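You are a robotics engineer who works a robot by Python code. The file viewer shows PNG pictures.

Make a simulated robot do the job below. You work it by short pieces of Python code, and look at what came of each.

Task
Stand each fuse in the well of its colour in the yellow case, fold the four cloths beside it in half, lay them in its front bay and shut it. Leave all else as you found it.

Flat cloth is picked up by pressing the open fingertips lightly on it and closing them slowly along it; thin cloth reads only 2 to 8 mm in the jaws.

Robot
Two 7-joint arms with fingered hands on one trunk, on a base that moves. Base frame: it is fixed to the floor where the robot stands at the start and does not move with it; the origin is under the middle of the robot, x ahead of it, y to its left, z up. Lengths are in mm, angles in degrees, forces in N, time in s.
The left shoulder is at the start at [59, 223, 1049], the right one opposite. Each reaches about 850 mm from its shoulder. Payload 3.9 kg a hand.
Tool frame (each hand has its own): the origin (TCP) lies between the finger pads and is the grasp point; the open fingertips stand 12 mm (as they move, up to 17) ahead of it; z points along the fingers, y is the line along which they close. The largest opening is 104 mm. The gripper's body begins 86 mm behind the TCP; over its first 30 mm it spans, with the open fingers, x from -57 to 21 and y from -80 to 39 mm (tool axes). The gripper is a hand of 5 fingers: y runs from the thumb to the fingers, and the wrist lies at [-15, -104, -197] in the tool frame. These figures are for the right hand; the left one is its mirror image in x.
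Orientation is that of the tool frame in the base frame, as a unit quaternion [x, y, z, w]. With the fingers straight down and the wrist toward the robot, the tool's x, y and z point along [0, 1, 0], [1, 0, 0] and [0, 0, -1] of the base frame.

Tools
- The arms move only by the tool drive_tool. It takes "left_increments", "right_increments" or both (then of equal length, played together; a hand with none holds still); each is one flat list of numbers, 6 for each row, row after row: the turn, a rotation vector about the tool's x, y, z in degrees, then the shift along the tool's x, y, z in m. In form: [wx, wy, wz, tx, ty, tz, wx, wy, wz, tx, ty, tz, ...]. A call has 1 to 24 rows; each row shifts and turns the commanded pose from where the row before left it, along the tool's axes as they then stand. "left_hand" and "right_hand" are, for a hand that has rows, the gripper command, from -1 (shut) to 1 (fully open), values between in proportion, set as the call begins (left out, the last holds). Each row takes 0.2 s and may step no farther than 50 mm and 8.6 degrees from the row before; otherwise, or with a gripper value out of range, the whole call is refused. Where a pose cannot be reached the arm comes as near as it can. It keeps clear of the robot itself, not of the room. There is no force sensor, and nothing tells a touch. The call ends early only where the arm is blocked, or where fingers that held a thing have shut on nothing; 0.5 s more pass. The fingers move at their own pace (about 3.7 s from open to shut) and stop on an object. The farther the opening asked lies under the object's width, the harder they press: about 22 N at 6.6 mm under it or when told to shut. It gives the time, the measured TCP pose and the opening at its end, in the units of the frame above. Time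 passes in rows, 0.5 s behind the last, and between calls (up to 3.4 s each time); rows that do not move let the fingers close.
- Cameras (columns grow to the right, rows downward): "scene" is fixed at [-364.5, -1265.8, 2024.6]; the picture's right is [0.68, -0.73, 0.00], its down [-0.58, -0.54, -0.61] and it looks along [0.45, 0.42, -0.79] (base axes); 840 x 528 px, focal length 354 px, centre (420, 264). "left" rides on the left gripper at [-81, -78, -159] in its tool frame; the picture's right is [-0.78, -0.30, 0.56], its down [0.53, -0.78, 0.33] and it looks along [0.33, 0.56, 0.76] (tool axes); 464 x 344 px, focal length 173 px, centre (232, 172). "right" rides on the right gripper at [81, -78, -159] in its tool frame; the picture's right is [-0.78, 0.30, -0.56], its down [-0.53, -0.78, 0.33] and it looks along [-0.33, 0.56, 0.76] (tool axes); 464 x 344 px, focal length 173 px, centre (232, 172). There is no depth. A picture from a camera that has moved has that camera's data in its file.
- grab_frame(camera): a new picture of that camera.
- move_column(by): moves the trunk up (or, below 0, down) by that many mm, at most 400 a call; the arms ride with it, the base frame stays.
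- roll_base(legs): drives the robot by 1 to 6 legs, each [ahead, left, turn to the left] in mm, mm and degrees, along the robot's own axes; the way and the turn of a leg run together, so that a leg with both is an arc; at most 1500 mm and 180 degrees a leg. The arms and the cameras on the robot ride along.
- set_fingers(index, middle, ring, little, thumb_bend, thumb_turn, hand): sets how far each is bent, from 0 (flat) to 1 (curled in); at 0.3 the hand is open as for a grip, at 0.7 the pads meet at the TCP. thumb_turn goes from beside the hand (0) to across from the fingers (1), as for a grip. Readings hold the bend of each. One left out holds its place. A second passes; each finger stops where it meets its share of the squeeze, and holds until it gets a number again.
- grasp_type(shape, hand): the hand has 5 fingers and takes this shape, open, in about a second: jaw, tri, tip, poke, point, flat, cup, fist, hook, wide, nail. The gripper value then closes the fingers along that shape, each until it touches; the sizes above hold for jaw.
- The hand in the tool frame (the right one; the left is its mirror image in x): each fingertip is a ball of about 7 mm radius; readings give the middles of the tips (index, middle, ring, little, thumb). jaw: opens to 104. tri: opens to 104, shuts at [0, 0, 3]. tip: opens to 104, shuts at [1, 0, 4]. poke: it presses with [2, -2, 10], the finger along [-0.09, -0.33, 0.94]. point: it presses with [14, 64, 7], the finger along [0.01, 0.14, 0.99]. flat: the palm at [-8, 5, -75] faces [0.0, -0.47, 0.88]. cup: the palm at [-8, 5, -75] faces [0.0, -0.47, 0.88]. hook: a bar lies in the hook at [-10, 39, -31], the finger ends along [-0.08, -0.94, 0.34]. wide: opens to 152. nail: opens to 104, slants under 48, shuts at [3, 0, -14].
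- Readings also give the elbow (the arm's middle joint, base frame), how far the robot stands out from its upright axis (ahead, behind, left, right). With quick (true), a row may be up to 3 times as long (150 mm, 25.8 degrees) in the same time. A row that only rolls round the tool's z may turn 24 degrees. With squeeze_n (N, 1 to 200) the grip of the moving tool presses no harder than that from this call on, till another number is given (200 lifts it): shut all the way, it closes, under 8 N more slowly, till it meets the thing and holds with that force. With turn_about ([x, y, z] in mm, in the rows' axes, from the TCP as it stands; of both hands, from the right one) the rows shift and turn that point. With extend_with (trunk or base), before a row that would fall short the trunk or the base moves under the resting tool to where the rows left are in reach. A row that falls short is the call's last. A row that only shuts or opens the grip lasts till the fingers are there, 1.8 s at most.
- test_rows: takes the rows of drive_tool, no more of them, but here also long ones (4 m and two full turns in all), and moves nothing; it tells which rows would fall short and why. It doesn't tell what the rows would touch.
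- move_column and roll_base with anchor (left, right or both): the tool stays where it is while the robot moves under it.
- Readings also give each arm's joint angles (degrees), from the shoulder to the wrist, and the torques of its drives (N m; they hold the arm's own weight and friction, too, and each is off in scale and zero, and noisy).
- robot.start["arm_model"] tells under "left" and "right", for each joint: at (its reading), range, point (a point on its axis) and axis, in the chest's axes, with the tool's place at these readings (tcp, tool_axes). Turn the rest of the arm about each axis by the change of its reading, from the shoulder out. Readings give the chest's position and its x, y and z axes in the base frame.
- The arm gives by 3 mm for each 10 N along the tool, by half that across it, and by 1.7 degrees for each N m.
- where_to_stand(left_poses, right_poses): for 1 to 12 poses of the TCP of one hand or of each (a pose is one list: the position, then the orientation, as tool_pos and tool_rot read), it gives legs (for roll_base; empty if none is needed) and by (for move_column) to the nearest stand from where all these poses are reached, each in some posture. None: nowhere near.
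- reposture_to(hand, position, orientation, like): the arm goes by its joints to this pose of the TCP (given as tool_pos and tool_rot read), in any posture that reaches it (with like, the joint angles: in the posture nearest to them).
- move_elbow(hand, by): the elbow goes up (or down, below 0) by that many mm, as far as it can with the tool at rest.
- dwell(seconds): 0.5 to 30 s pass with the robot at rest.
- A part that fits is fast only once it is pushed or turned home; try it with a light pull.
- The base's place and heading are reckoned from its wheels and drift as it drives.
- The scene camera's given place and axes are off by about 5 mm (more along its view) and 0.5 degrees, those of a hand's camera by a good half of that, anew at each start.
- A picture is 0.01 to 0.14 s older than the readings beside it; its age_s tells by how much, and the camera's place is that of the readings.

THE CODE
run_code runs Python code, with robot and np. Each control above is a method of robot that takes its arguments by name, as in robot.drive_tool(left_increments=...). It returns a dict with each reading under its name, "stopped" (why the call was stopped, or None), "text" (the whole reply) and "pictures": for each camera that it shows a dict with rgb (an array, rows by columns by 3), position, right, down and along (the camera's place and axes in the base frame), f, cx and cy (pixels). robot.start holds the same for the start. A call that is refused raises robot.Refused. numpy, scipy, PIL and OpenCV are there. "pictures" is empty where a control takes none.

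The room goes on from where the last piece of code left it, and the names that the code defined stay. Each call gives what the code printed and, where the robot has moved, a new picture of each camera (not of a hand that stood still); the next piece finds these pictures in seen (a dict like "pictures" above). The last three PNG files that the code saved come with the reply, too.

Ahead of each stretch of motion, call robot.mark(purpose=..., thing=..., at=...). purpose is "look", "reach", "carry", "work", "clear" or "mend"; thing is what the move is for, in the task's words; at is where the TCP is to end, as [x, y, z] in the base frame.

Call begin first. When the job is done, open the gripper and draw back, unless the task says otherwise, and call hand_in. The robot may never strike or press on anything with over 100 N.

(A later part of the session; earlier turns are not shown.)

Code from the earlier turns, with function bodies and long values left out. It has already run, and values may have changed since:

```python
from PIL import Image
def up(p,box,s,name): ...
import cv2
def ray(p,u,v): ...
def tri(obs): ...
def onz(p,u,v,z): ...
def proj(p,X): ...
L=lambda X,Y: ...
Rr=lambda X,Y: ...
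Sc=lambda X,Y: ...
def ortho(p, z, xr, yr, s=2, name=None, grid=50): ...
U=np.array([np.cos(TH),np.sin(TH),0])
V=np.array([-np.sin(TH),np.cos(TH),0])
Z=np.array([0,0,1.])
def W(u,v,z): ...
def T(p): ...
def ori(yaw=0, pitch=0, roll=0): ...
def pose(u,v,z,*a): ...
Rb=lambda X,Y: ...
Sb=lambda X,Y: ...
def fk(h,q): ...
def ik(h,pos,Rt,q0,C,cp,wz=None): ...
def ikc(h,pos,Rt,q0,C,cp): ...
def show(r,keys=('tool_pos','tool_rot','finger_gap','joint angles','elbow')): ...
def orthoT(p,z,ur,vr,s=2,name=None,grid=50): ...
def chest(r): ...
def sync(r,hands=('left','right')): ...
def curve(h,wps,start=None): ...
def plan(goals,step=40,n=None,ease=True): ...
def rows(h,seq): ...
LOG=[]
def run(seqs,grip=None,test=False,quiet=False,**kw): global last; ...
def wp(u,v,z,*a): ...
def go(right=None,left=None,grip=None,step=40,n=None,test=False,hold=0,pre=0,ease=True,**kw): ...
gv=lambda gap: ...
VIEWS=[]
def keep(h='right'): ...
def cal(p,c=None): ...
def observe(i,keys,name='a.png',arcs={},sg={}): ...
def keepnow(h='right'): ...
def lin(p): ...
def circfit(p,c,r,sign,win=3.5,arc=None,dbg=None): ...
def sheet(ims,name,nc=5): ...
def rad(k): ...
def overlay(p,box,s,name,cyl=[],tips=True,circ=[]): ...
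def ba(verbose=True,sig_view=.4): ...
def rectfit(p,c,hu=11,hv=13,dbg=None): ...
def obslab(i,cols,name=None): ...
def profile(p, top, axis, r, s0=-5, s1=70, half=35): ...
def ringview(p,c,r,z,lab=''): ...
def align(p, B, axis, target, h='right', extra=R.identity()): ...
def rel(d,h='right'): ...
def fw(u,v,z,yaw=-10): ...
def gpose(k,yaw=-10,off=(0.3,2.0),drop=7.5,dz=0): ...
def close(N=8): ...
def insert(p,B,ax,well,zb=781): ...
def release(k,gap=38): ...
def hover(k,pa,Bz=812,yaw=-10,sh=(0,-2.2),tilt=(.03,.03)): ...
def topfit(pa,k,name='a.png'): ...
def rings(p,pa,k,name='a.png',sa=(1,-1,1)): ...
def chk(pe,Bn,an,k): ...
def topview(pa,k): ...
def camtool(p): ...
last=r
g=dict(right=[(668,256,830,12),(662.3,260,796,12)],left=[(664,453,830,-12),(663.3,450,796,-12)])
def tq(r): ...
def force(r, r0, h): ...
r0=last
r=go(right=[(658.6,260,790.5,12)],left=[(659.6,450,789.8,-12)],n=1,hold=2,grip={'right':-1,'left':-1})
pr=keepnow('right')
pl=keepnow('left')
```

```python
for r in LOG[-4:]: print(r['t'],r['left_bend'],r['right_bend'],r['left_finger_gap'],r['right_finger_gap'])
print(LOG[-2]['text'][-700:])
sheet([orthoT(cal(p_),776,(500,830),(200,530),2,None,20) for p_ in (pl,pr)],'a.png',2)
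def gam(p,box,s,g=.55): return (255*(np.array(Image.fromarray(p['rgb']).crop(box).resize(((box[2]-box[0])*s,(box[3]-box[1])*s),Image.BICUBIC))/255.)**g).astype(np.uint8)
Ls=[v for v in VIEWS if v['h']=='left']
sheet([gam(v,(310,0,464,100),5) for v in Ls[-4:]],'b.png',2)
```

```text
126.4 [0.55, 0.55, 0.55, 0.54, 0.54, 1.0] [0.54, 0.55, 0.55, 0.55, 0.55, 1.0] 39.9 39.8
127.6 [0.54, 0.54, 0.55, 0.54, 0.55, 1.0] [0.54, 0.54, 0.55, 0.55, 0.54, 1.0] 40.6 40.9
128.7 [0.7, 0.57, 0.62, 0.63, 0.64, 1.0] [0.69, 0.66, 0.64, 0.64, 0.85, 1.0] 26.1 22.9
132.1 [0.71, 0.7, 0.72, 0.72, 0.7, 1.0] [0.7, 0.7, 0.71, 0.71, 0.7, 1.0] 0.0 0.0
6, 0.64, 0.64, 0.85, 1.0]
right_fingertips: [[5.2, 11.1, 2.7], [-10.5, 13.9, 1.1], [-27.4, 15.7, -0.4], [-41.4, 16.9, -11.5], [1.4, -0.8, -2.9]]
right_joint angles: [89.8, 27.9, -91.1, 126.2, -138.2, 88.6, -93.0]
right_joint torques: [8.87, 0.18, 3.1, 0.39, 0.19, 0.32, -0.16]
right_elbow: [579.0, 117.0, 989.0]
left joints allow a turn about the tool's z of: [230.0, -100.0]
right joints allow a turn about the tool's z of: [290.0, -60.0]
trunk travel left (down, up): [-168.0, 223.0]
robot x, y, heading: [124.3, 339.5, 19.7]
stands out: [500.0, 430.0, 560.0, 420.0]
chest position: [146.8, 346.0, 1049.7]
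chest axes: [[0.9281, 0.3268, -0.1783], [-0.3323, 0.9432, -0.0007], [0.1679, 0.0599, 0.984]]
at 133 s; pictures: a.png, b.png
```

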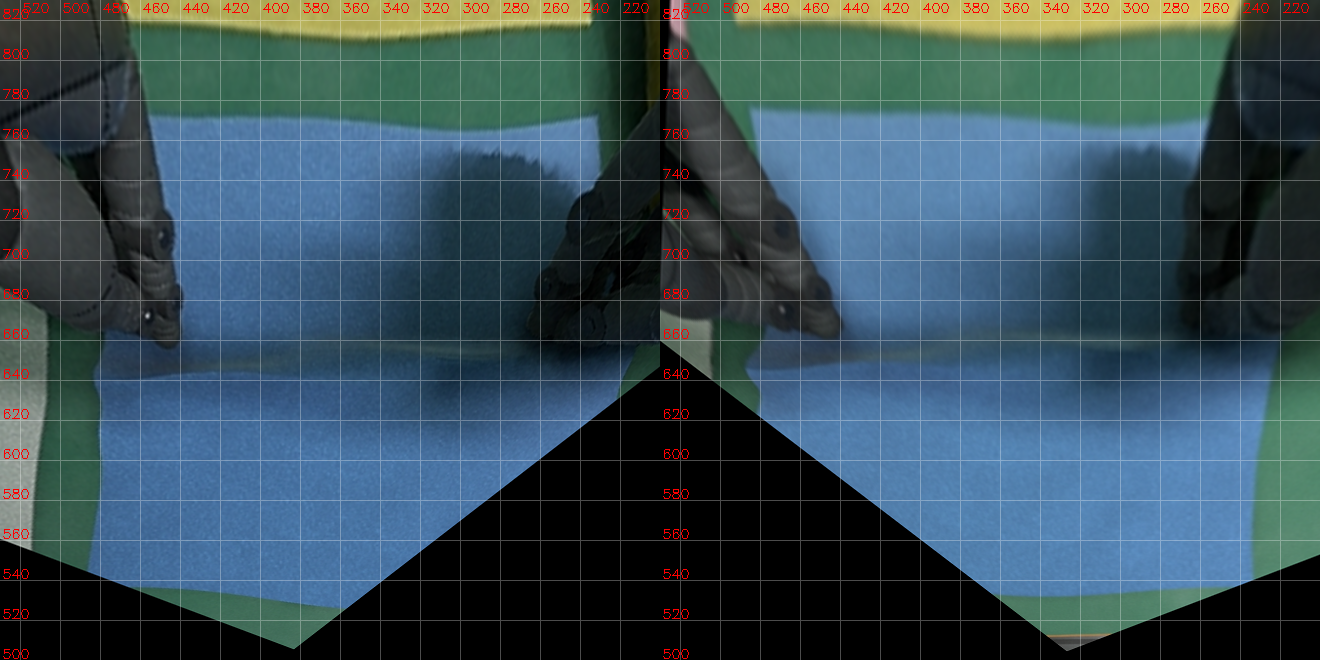

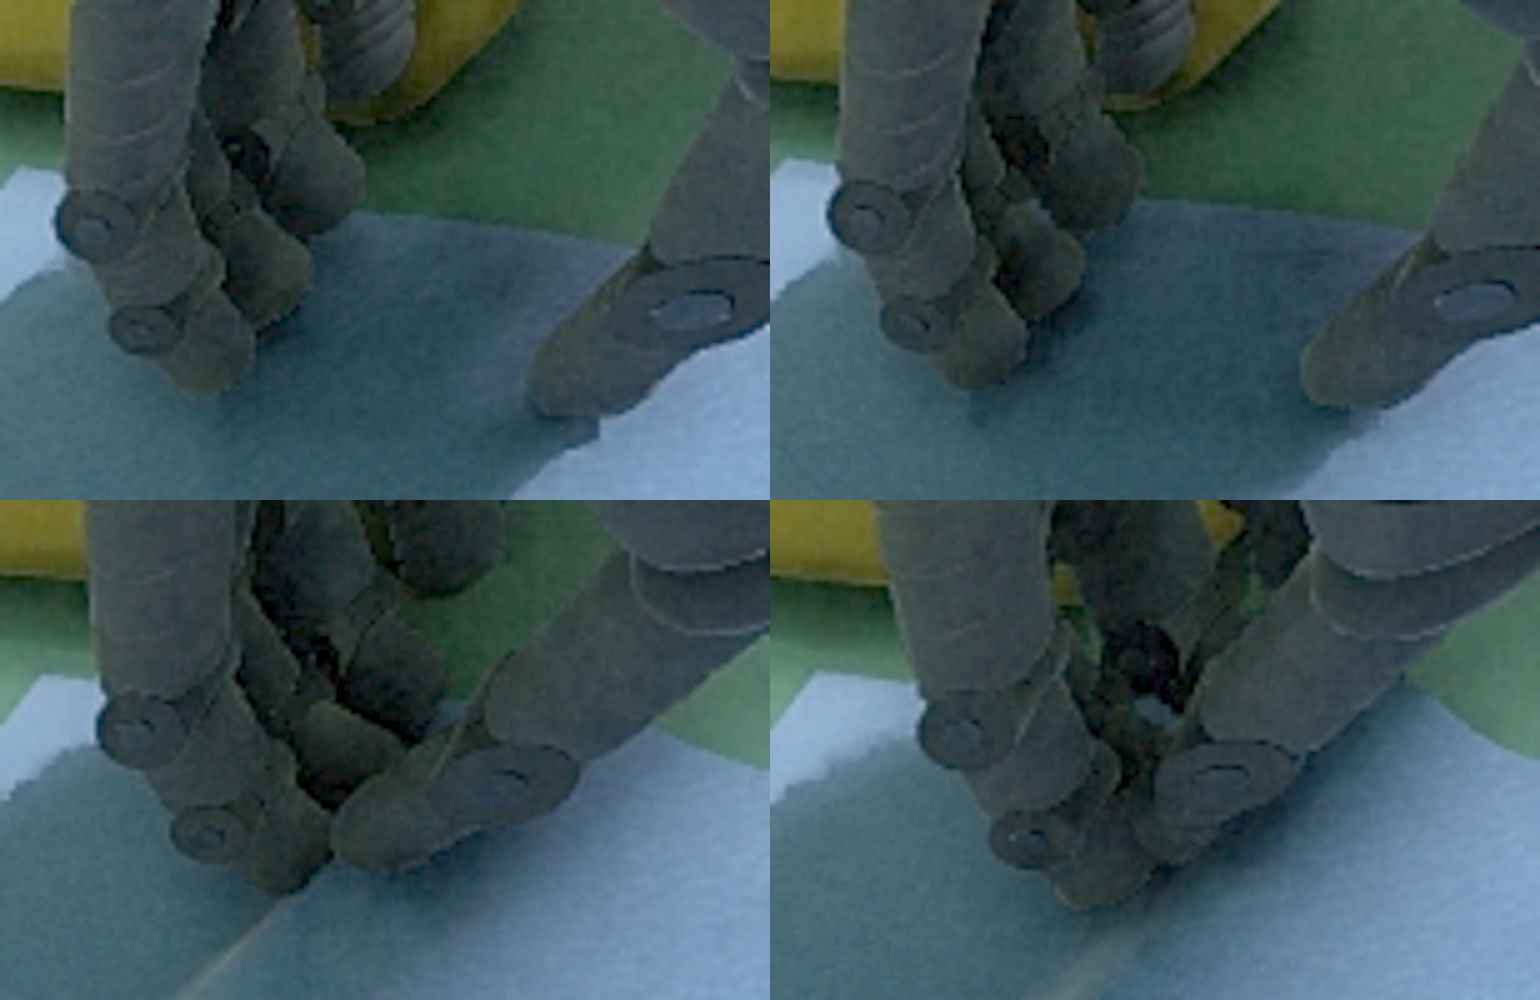

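```python
robot.mark(purpose='mend',thing='blue cloth',at=list(W(632,252,791)))
g=dict(right=[(655,258,812,10),(632,252,818,5)],left=[(655,452,812,-10),(632,456,818,-5)])
r=go(**g,test=True)
if 'every row' in r['text']:
    r=go(**g,n=3)
    for h in ('right','left'):
        r=robot.set_fingers(hand=h,index=.36,middle=.36,ring=.92,little=.92,thumb_bend=.68,thumb_turn=1);last=r
        print(r['stopped'],r[h+'_bend'],r[h+'_fingertips'],r[h+'_finger_gap'])
    r0=last;pr=keepnow('right');pl=keepnow('left')
    sheet([orthoT(cal(p_),776,(500,830),(200,530),2,None,20) for p_ in (pl,pr)],'a.png',2)
```

```text
3 rows: every row is in reach
left fingertips at the last pose, as now bent (base frame): [[449.0, 631.0, 813.0], [451.0, 650.0, 811.0], [442.0, 664.0, 815.0], [440.0, 679.0, 828.0], [452.0, 641.0, 815.0]]
right fingertips at the last pose, as now bent (base frame): [[520.0, 453.0, 813.0], [528.0, 438.0, 814.0], [531.0, 422.0, 816.0], [540.0, 408.0, 829.0], [519.0, 444.0, 817.0]]
left t 134.1 T [631.8 456.9 816.4] err [-0.2  0.9 -1.6] 0.21 gap 0.0 q [ 72.  58. -67. 142.  45. -90.  72.] elb [457. 770. 962.]
right t 134.1 T [632.6 252.4 817.9] err [ 0.6  0.4 -0.1] 0.36 gap 1.8 q [  92.   26.  -88.  132. -134.   99.  -84.] elb [ 591.  -69. 1000.]
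None [0.4, 0.38, 0.81, 0.8, 0.68, 1.0] [[5.2, 43.1, 6.5], [-10.7, 49.2, 4.9], [-25.1, -18.7, -18.4], [-35.2, -12.5, -26.3], [0.2, -11.2, 3.0]] 40.5
None [0.54, 0.48, 0.81, 0.8, 0.67, 1.0] [[-5.8, 23.1, 7.6], [10.6, 34.3, 6.1], [24.2, -17.3, -19.1], [35.4, -11.5, -25.3], [0.8, -11.0, 2.9]] 19.6
at 137 s; pictures: scene, right, left, a.png
```

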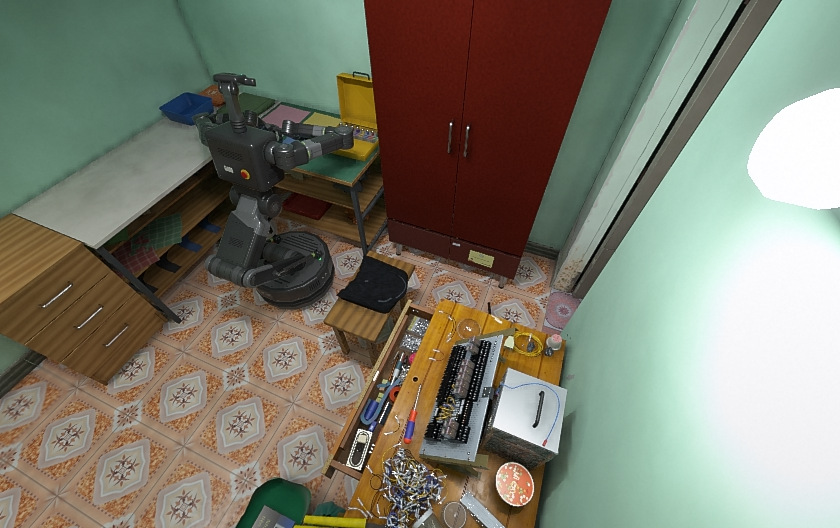

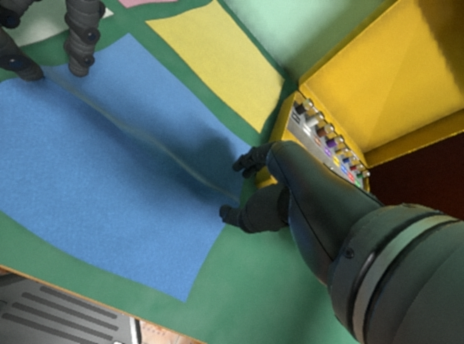

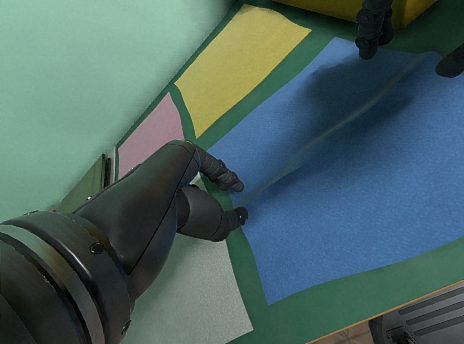

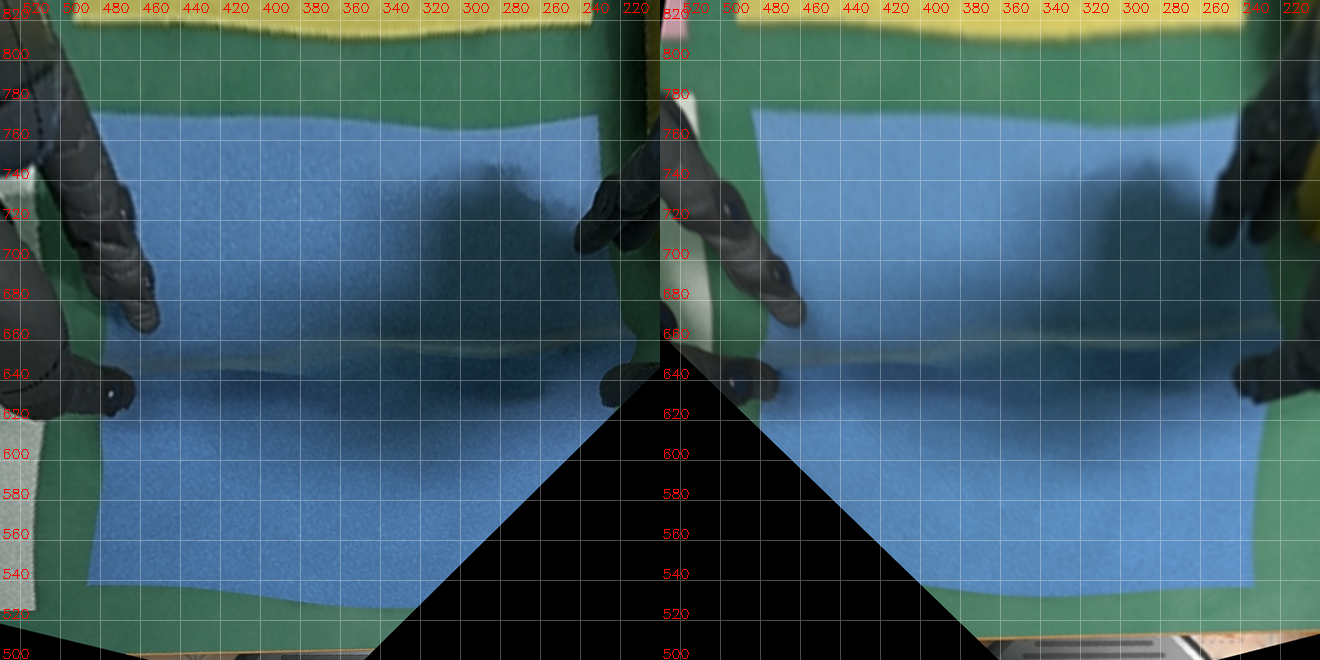

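```python
r=robot.dwell(seconds=1);last=r
for h in ('right','left'): print(r[h+'_bend'],r[h+'_fingertips'],r[h+'_finger_gap'],r[h+'_shape'])
```

```text
[0.36, 0.36, 0.92, 0.92, 0.69, 1.0] [[6.1, 50.2, 4.1], [-11.2, 50.9, 4.1], [-23.8, -17.1, -46.4], [-33.6, -14.8, -53.5], [0.2, -11.2, 3.0]] 47.4 fingers
[0.37, 0.36, 0.86, 0.84, 0.68, 1.0] [[-6.5, 49.8, 3.9], [10.9, 51.2, 4.4], [22.7, -20.0, -31.8], [33.5, -15.8, -34.3], [0.4, -10.7, 2.6]] 46.0 fingers
at 138 s; pictures: scene, left
```

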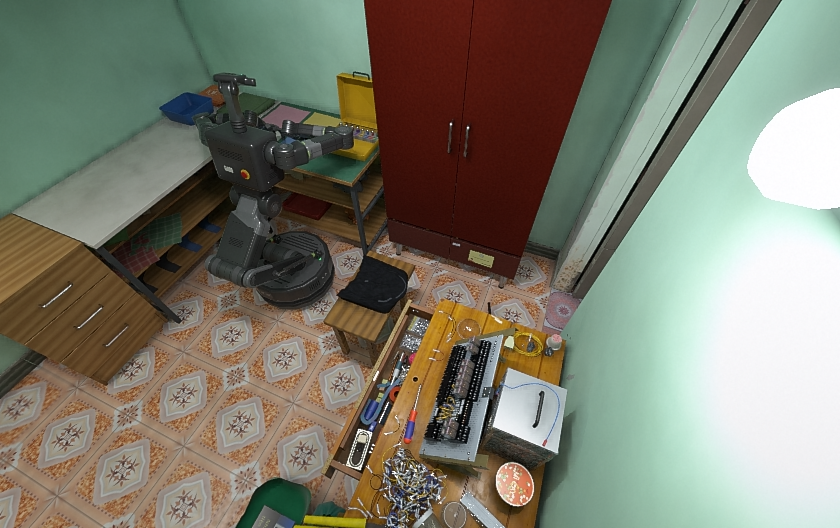

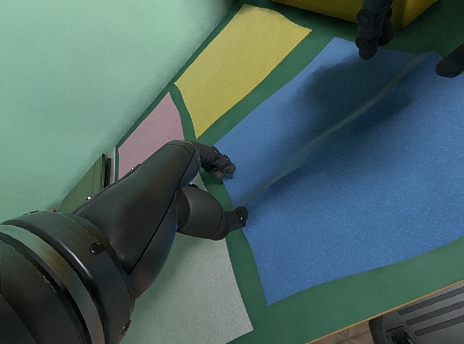

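```python
r0=last
r=go(right=[(632,253,789.5,5,1.5)],left=[(635,455,790,-5,1.5)],n=4);tq(r)
print(force(r,r0,'left'),force(r,r0,'right'),r['left_bend'],r['right_bend'])
pr=keepnow('right');pl=keepnow('left')
Image.fromarray(gam(pl,(170,0,464,270),4,.7)).save('a.png');Image.fromarray(gam(pr,(0,0,300,270),4,.7)).save('b.png')
```

```text
left t 139.3 T [633.  455.8 792.4] err [-2.   0.8  2.4] 0.14 gap 46.2 q [ 68.  58. -70. 142.  37. -87.  72.] elb [449. 771. 949.]
right t 139.3 T [631.1 253.5 793.1] err [-0.9  0.5  3.6] 0.36 gap 46.8 q [  89.   26.  -92.  132. -140.   98.  -82.] elb [588. -69. 985.]
torq L [9.17, 2.66, 3.86, 0.11, -0.68, 0.41, -0.04] R [8.16, 0.61, 2.05, -0.35, -0.05, 0.08, -0.16]
tips L [[-6.0, 51.2, 3.9], [10.9, 51.2, 4.4], [24.3, -16.1, -48.2], [34.0, -16.2, -49.2], [0.4, -10.2, 2.0]] 
tips R [[6.1, 50.2, 4.1], [-11.2, 50.9, 4.1], [-24.5, -15.9, -48.1], [-33.6, -14.8, -53.5], [-1.1, -10.1, 3.5]]
[-2.  -0.1  7.1] [-0.1  1.6  5.5] [0.36, 0.36, 0.92, 0.9, 0.68, 1.0] [0.36, 0.36, 0.92, 0.92, 0.69, 1.0]
at 139 s; pictures: scene, right, left, a.png, b.png
```

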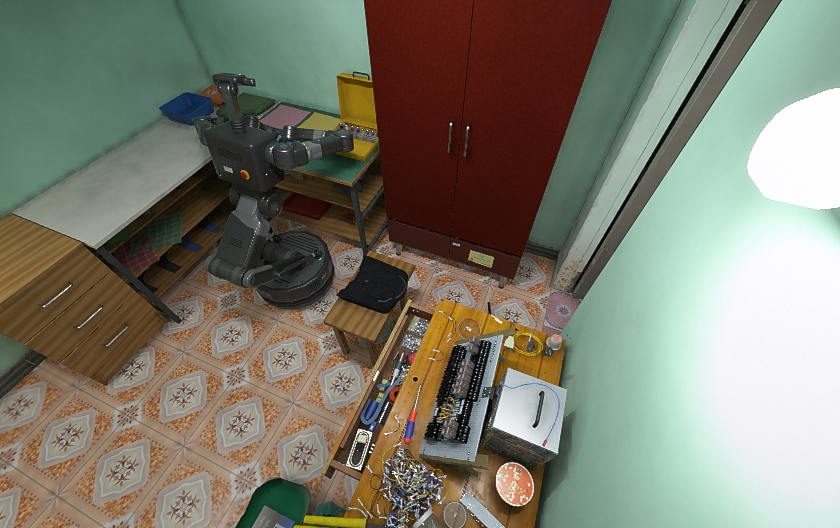

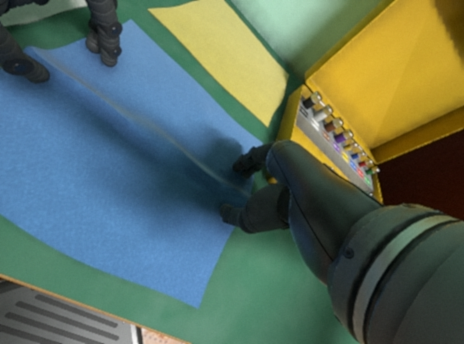

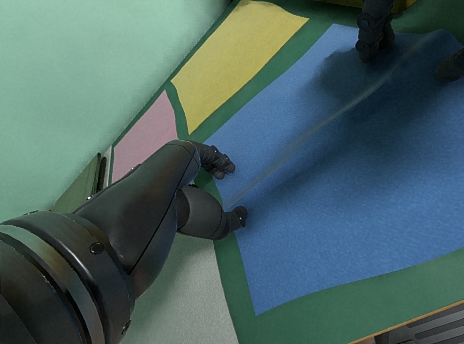

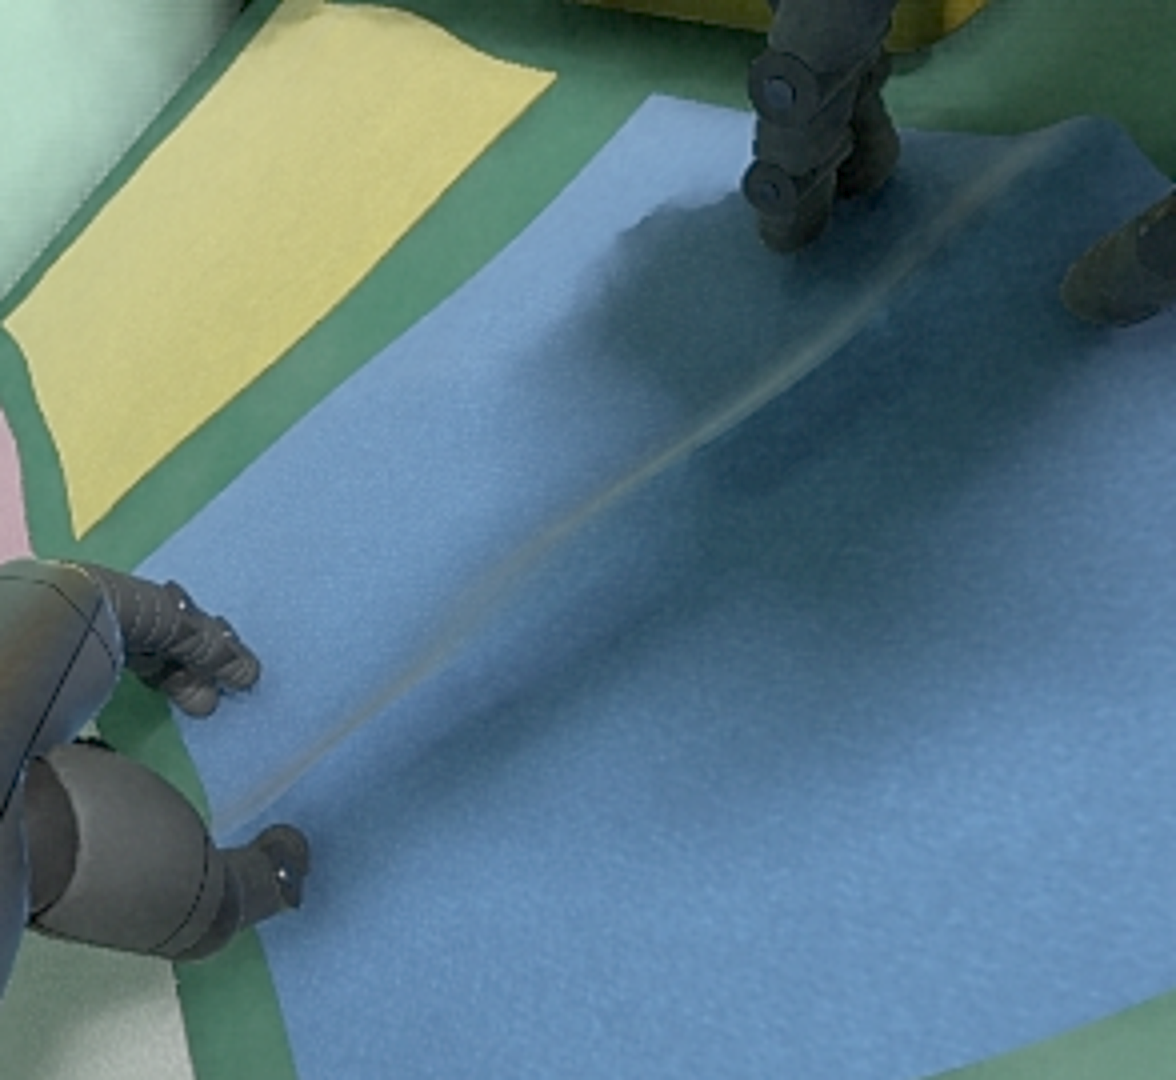

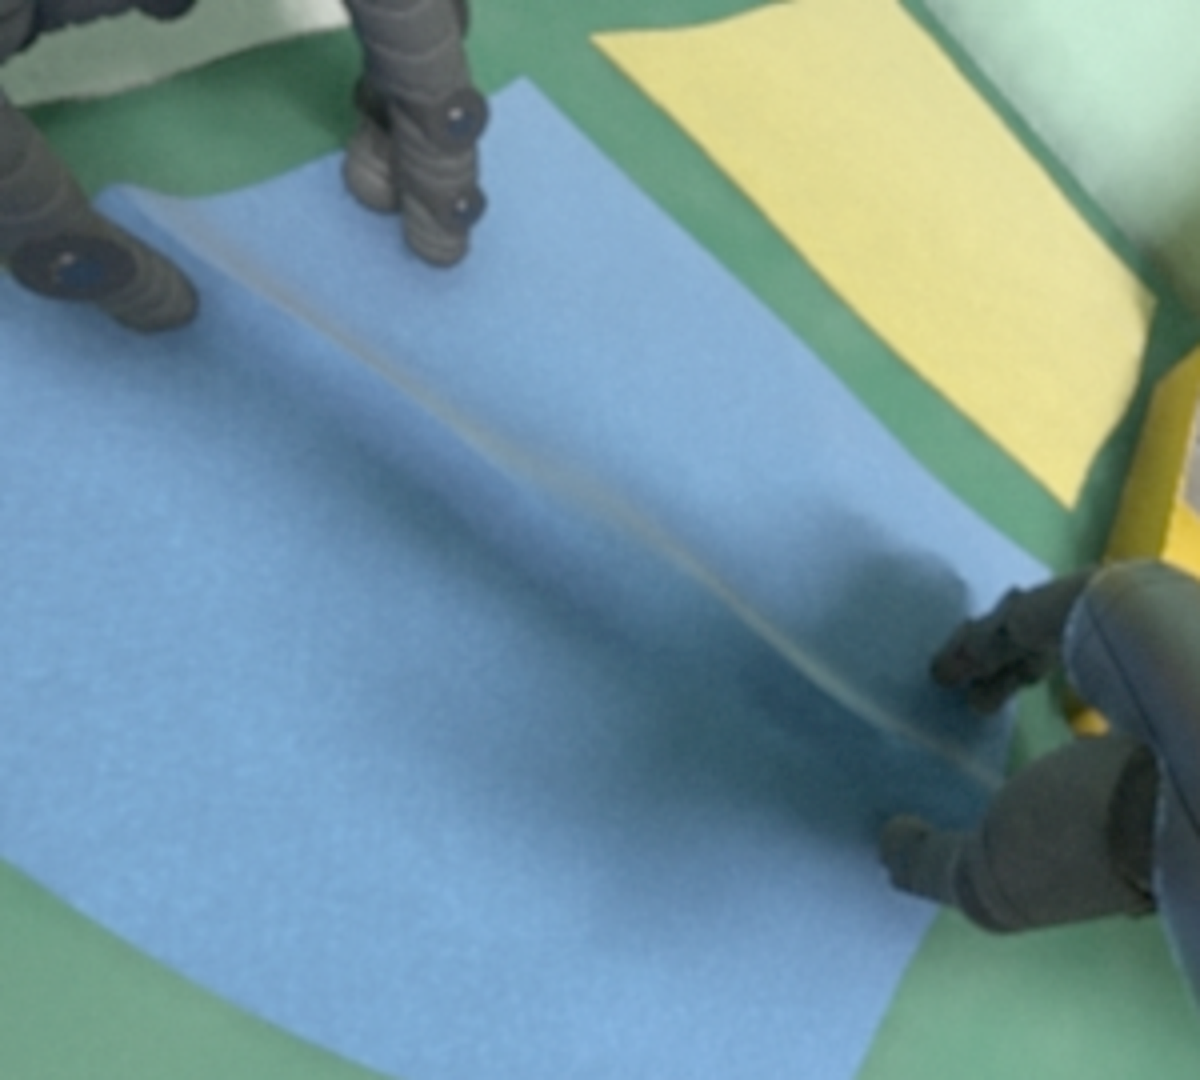

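```python
robot.mark(purpose='work',thing='blue cloth',at=list(W(632,253,792)))
def sf(h,**k):
    global last
    r=robot.set_fingers(hand=h,**k);last=r;print(h,r['t'],r['stopped'],r[h+'_bend'],r[h+'_fingertips'],r[h+'_finger_gap']);return r
def pics(a='a.png',b='b.png'):
    global pr,pl
    pr=keepnow('right');pl=keepnow('left')
    Image.fromarray(gam(pl,(170,0,464,270),4,.7)).save(a);Image.fromarray(gam(pr,(0,0,300,270),4,.7)).save(b)
r=sf('right',index=.53,middle=.53)
r=sf('left',index=.56,middle=.56)
pics();tq(r);print(force(r,r0,'left'),force(r,r0,'right'))
```

```text
right 140.5 None [0.52, 0.53, 0.92, 0.92, 0.69, 1.0] [[5.2, 29.3, 3.4], [-11.1, 30.4, 3.3], [-24.5, -15.9, -48.1], [-33.6, -14.8, -53.5], [-0.2, -9.9, 3.4]] 25.6
left 141.8 None [0.56, 0.51, 0.92, 0.92, 0.68, 1.0] [[-6.2, 24.5, 4.1], [10.8, 31.8, 3.9], [24.3, -16.1, -48.2], [33.8, -15.5, -52.9], [-1.2, -6.7, 2.0]] 18.1
torq L [6.73, 3.68, 2.44, 1.7, 0.73, -0.5, -0.16] R [8.01, 0.6, 2.14, -0.55, -0.06, 0.06, -0.15]
tips L [[-6.2, 24.5, 4.1], [10.8, 31.8, 3.9], [24.3, -16.1, -48.2], [33.8, -15.5, -52.9], [-1.2, -6.7, 2.0]] 
tips R [[6.3, 28.2, 4.8], [-11.1, 30.4, 3.3], [-24.5, -15.9, -48.1], [-33.6, -14.8, -53.5], [0.3, -12.2, 3.1]]
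[ 6.3 -3.1  6.9] [-0.6  1.2  6.1]
at 142 s; pictures: scene, right, left, a.png, b.png
```

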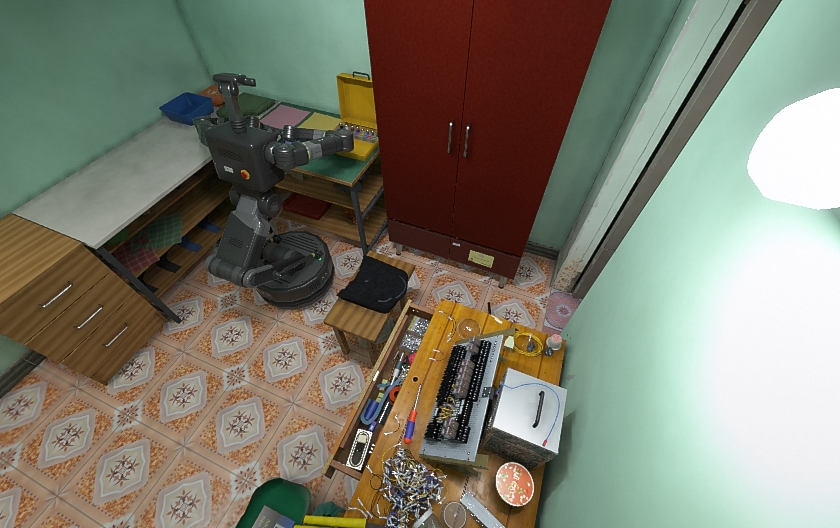

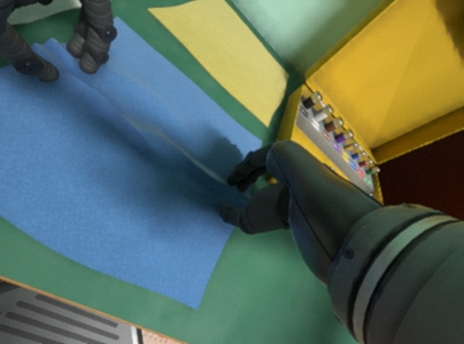

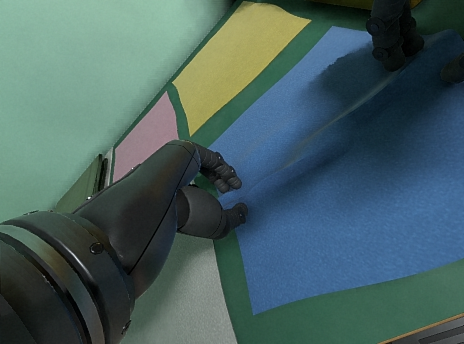

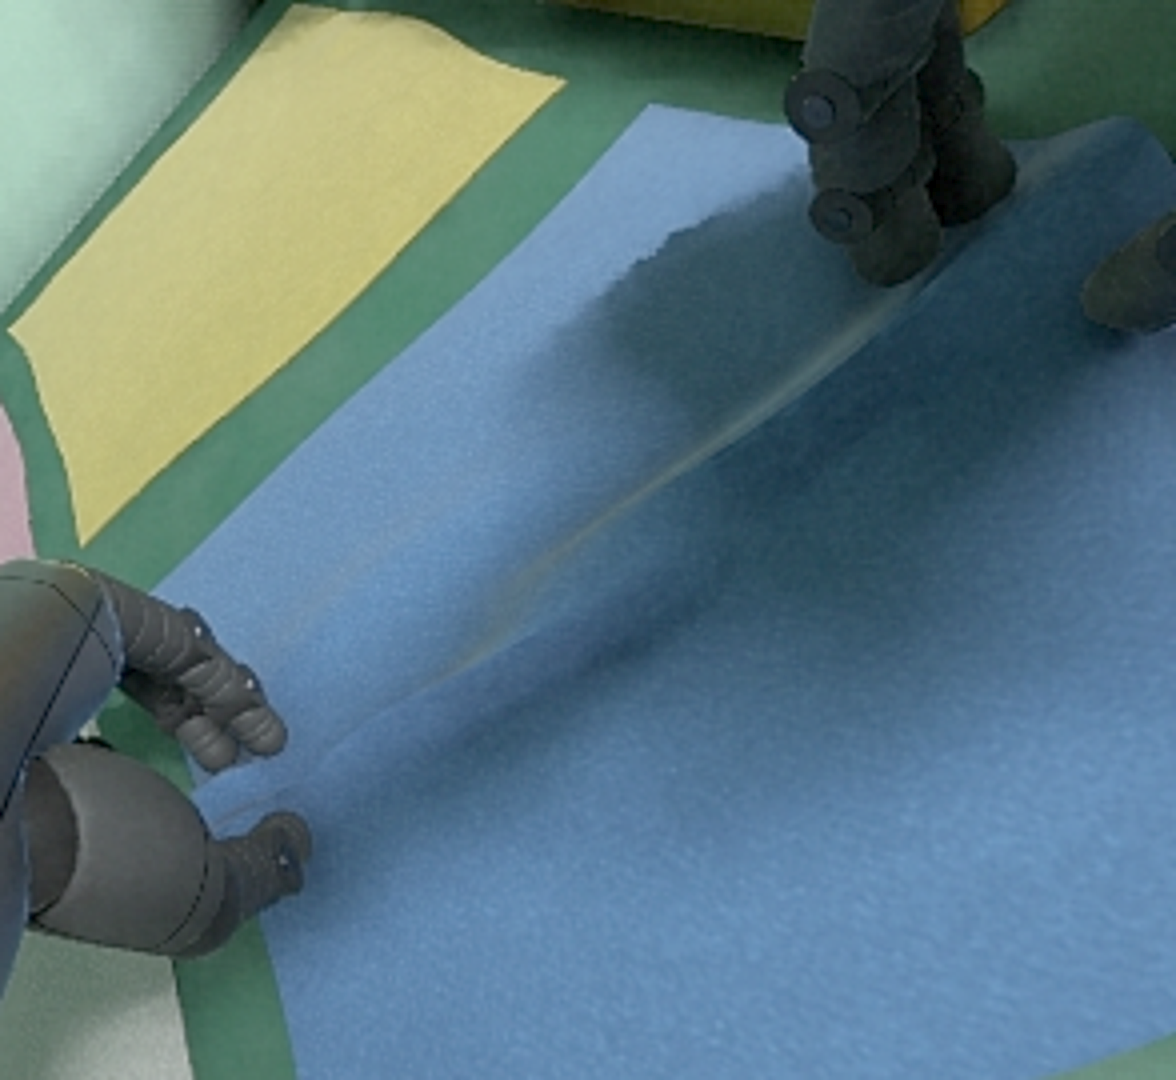

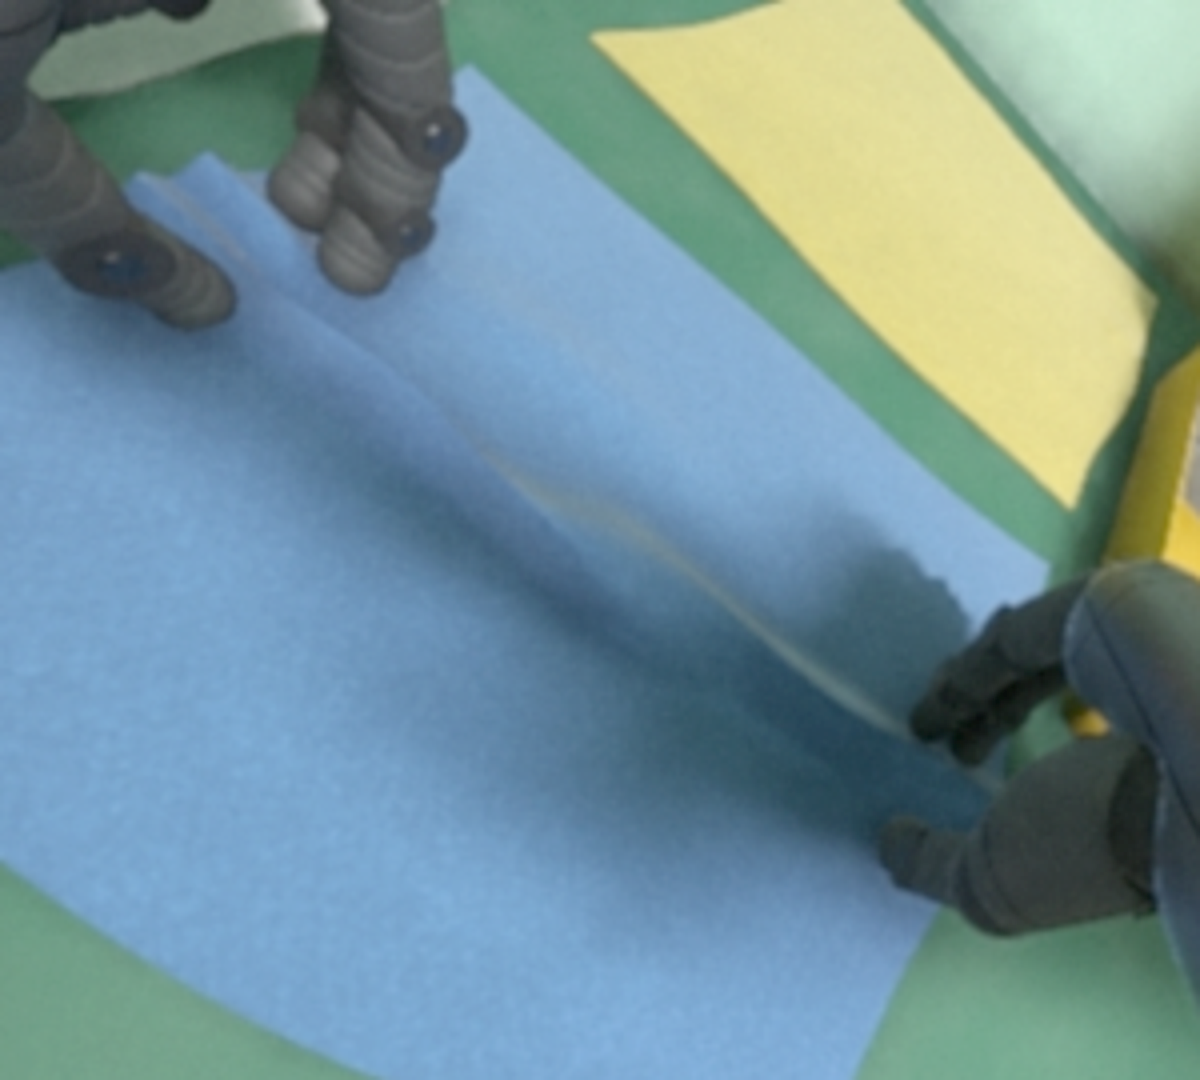

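```python
def side(p,v,ur,zr,s=6,grid=10,g=.7):
    q=cal(p);us=ur[0]+(np.arange(int((ur[1]-ur[0])*s))+.5)/s;zs=zr[1]-(np.arange(int((zr[1]-zr[0])*s))+.5)/s
    Zz,Uu=np.meshgrid(zs,us,indexing='ij');X=Uu[...,None]*U+v*V+Zz[...,None]*Z
    uv=proj(q,X).astype(np.float32)-.5;im=cv2.remap(p['rgb'],uv[...,0],uv[...,1],cv2.INTER_CUBIC);im=(255*(im/255.)**g).astype(np.uint8);ov=im.copy()
    for x in range(int(np.ceil(ur[0]/grid))*grid,int(ur[1]),grid):
        c=int((x-ur[0])*s);cv2.line(ov,(c,0),(c,im.shape[0]),(255,255,255),1)
        for i in (im,ov): cv2.putText(i,str(x),(c+2,12),0,.4,(255,0,0),1)
    for z in range(int(np.ceil(zr[0]/grid))*grid,int(zr[1]),grid):
        r_=int((zr[1]-z)*s);cv2.line(ov,(0,r_),(im.shape[1],r_),(255,255,255),1)
        for i in (im,ov): cv2.putText(i,str(z),(2,r_-2),0,.4,(255,0,0),1)
    return cv2.addWeighted(im,.75,ov,.25,0)
Rs=[v for v in VIEWS if v['h']=='right'];Ls=[v for v in VIEWS if v['h']=='left']
sheet([side(Rs[-2],480,(590,710),(755,825)),side(Rs[-1],480,(590,710),(755,825)),side(Ls[-2],225,(590,710),(755,825)),side(Ls[-1],225,(590,710),(755,825))],'a.png',2)
sheet([orthoT(cal(p_),776,(500,830),(200,530),2,None,20) for p_ in (pl,pr)],'b.png',2)
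print(T(last['left_tool_pos']),T(last['right_tool_pos']))
```

```text
[637.1995764  455.46234734 792.1       ] [632.01211747 253.33926535 793.2       ]
at 142 s; pictures: a.png, b.png
```

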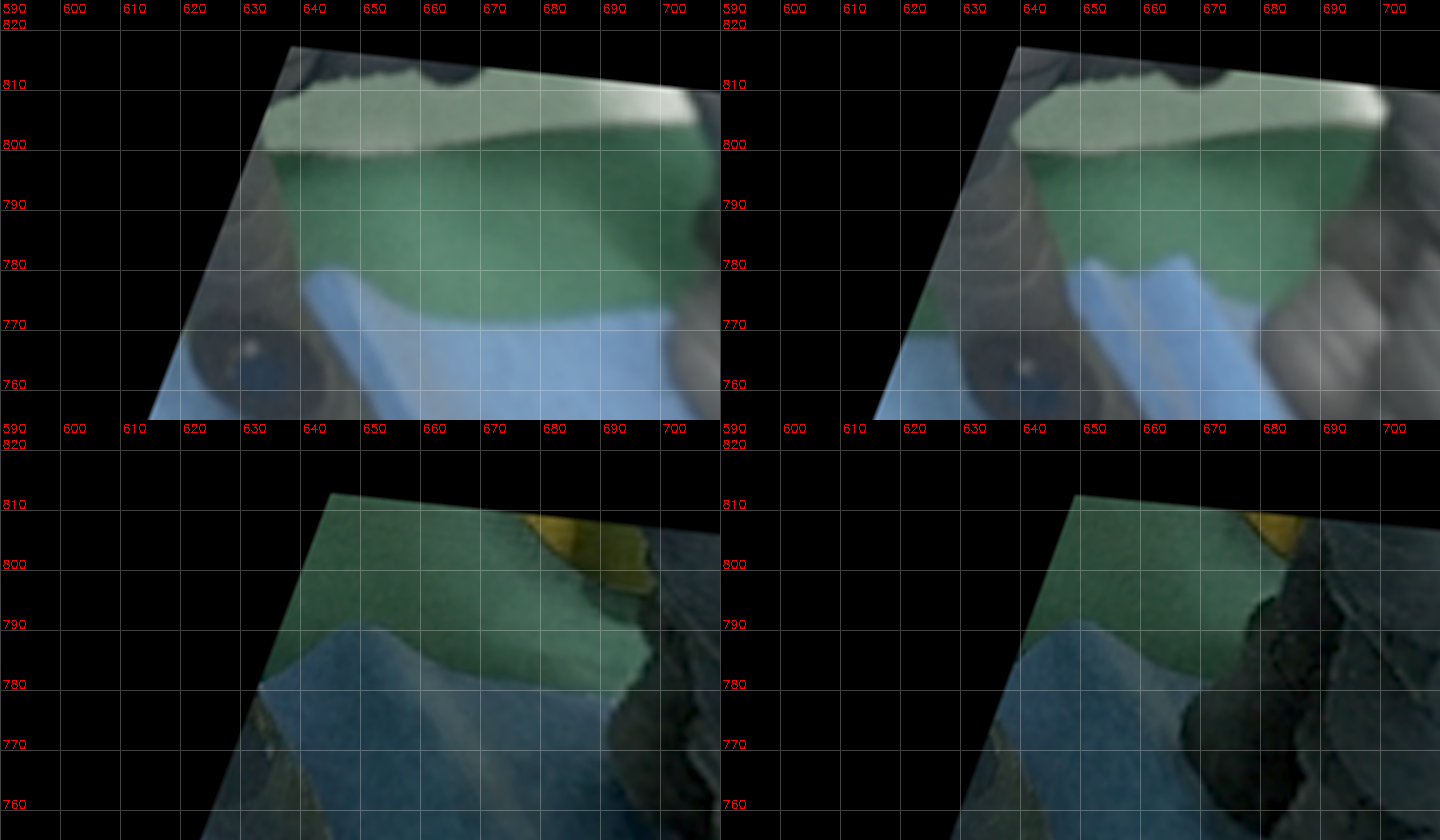

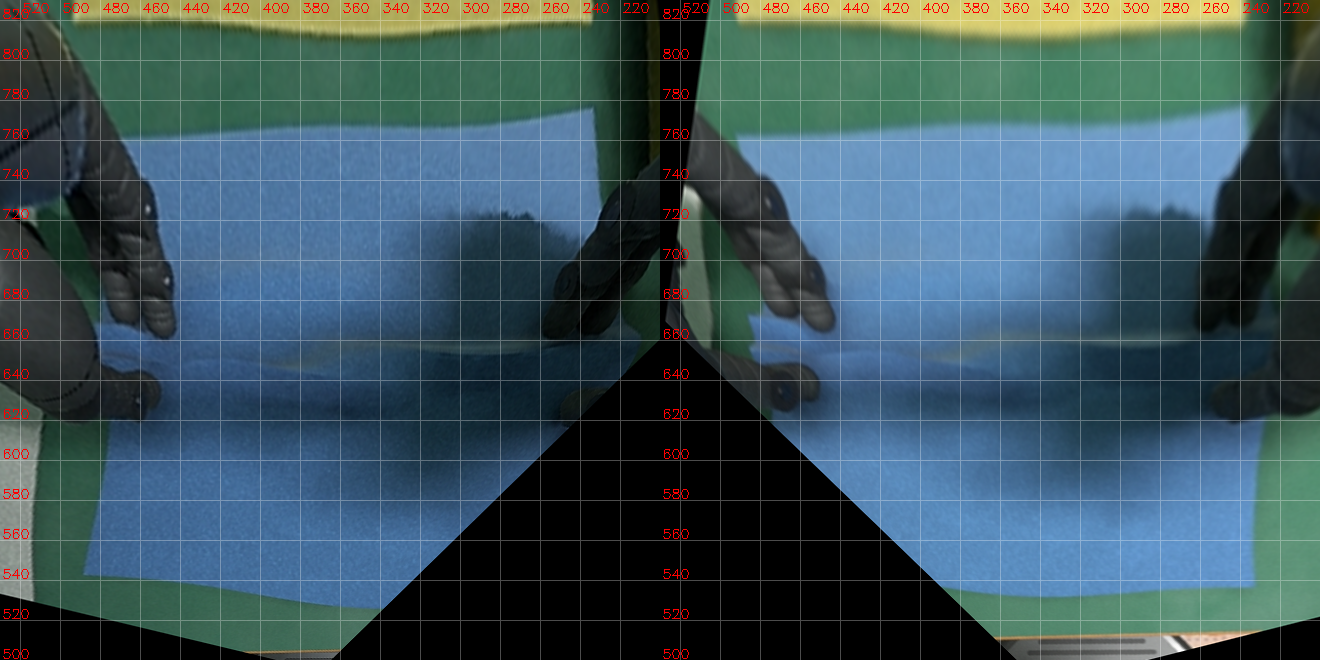

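```python
robot.mark(purpose='mend',thing='blue cloth',at=list(W(632,253,792)))
r=sf('right',index=.34,middle=.34)
r=go(right=[(632,253,789,5,-1.0)],n=2);tq(r);print(force(r,r0,'right'))
r=sf('right',index=.55,middle=.55)
pics();tq(r);print(force(r,r0,'left'),force(r,r0,'right'),T(last['left_tool_pos']),T(last['right_tool_pos']))
sheet([orthoT(cal(p_),776,(500,830),(200,530),2,None,20) for p_ in (pl,pr)],'c.png',2)
```

```text
right 143.2 None [0.35, 0.34, 0.92, 0.92, 0.69, 1.0] [[6.7, 50.6, 4.9], [-10.8, 53.8, 4.3], [-24.5, -15.9, -48.1], [-33.6, -14.8, -53.5], [0.3, -12.2, 3.1]] 47.4
right t 143.9 T [632.4 253.2 793.1] err [0.4 0.2 4.1] 0.5 gap 49.6 q [  89.   26.  -91.  131. -138.   97.  -83.] elb [588. -70. 986.]
torq L [6.89, 3.53, 2.28, 1.69, 0.82, -0.45, -0.13] R [8.08, -0.01, 2.04, -0.77, 0.32, 0.09, -0.16]
tips L [[-6.2, 24.5, 4.1], [10.6, 30.5, 4.4], [24.3, -16.1, -48.2], [33.8, -15.5, -52.9], [-0.7, -7.5, 1.8]] 
tips R [[6.4, 53.2, 4.3], [-10.8, 53.8, 4.3], [-24.5, -15.9, -48.1], [-33.6, -14.8, -53.5], [0.3, -12.2, 3.1]]
[-0.7  0.2  6.6]
right 145.1 None [0.44, 0.54, 0.92, 0.92, 0.68, 1.0] [[5.3, 40.2, 5.8], [-11.5, 28.0, 3.9], [-24.5, -15.9, -48.1], [-33.6, -14.8, -53.5], [-0.6, -11.9, 4.5]] 37.5
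torq L [7.0, 3.39, 2.26, 1.61, 0.84, -0.51, -0.16] R [6.73, 0.3, 1.43, 0.99, 1.38, -0.05, -0.2]
tips L [[-6.2, 24.5, 4.1], [10.1, 29.0, 4.0], [24.3, -16.1, -48.2], [33.8, -15.5, -52.9], [-0.7, -7.5, 1.8]] 
tips R [[5.3, 40.2, 5.8], [-11.5, 28.0, 3.9], [-24.5, -15.9, -48.1], [-33.6, -14.8, -53.5], [-0.6, -11.9, 4.5]]
[ 5.8 -2.6  7.2] [4.9 2.9 5.6] [637.42123693 455.49178556 792.3       ] [634.66892525 253.37631169 793.6       ]
at 145 s; pictures: scene, right, a.png, b.png, c.png
```

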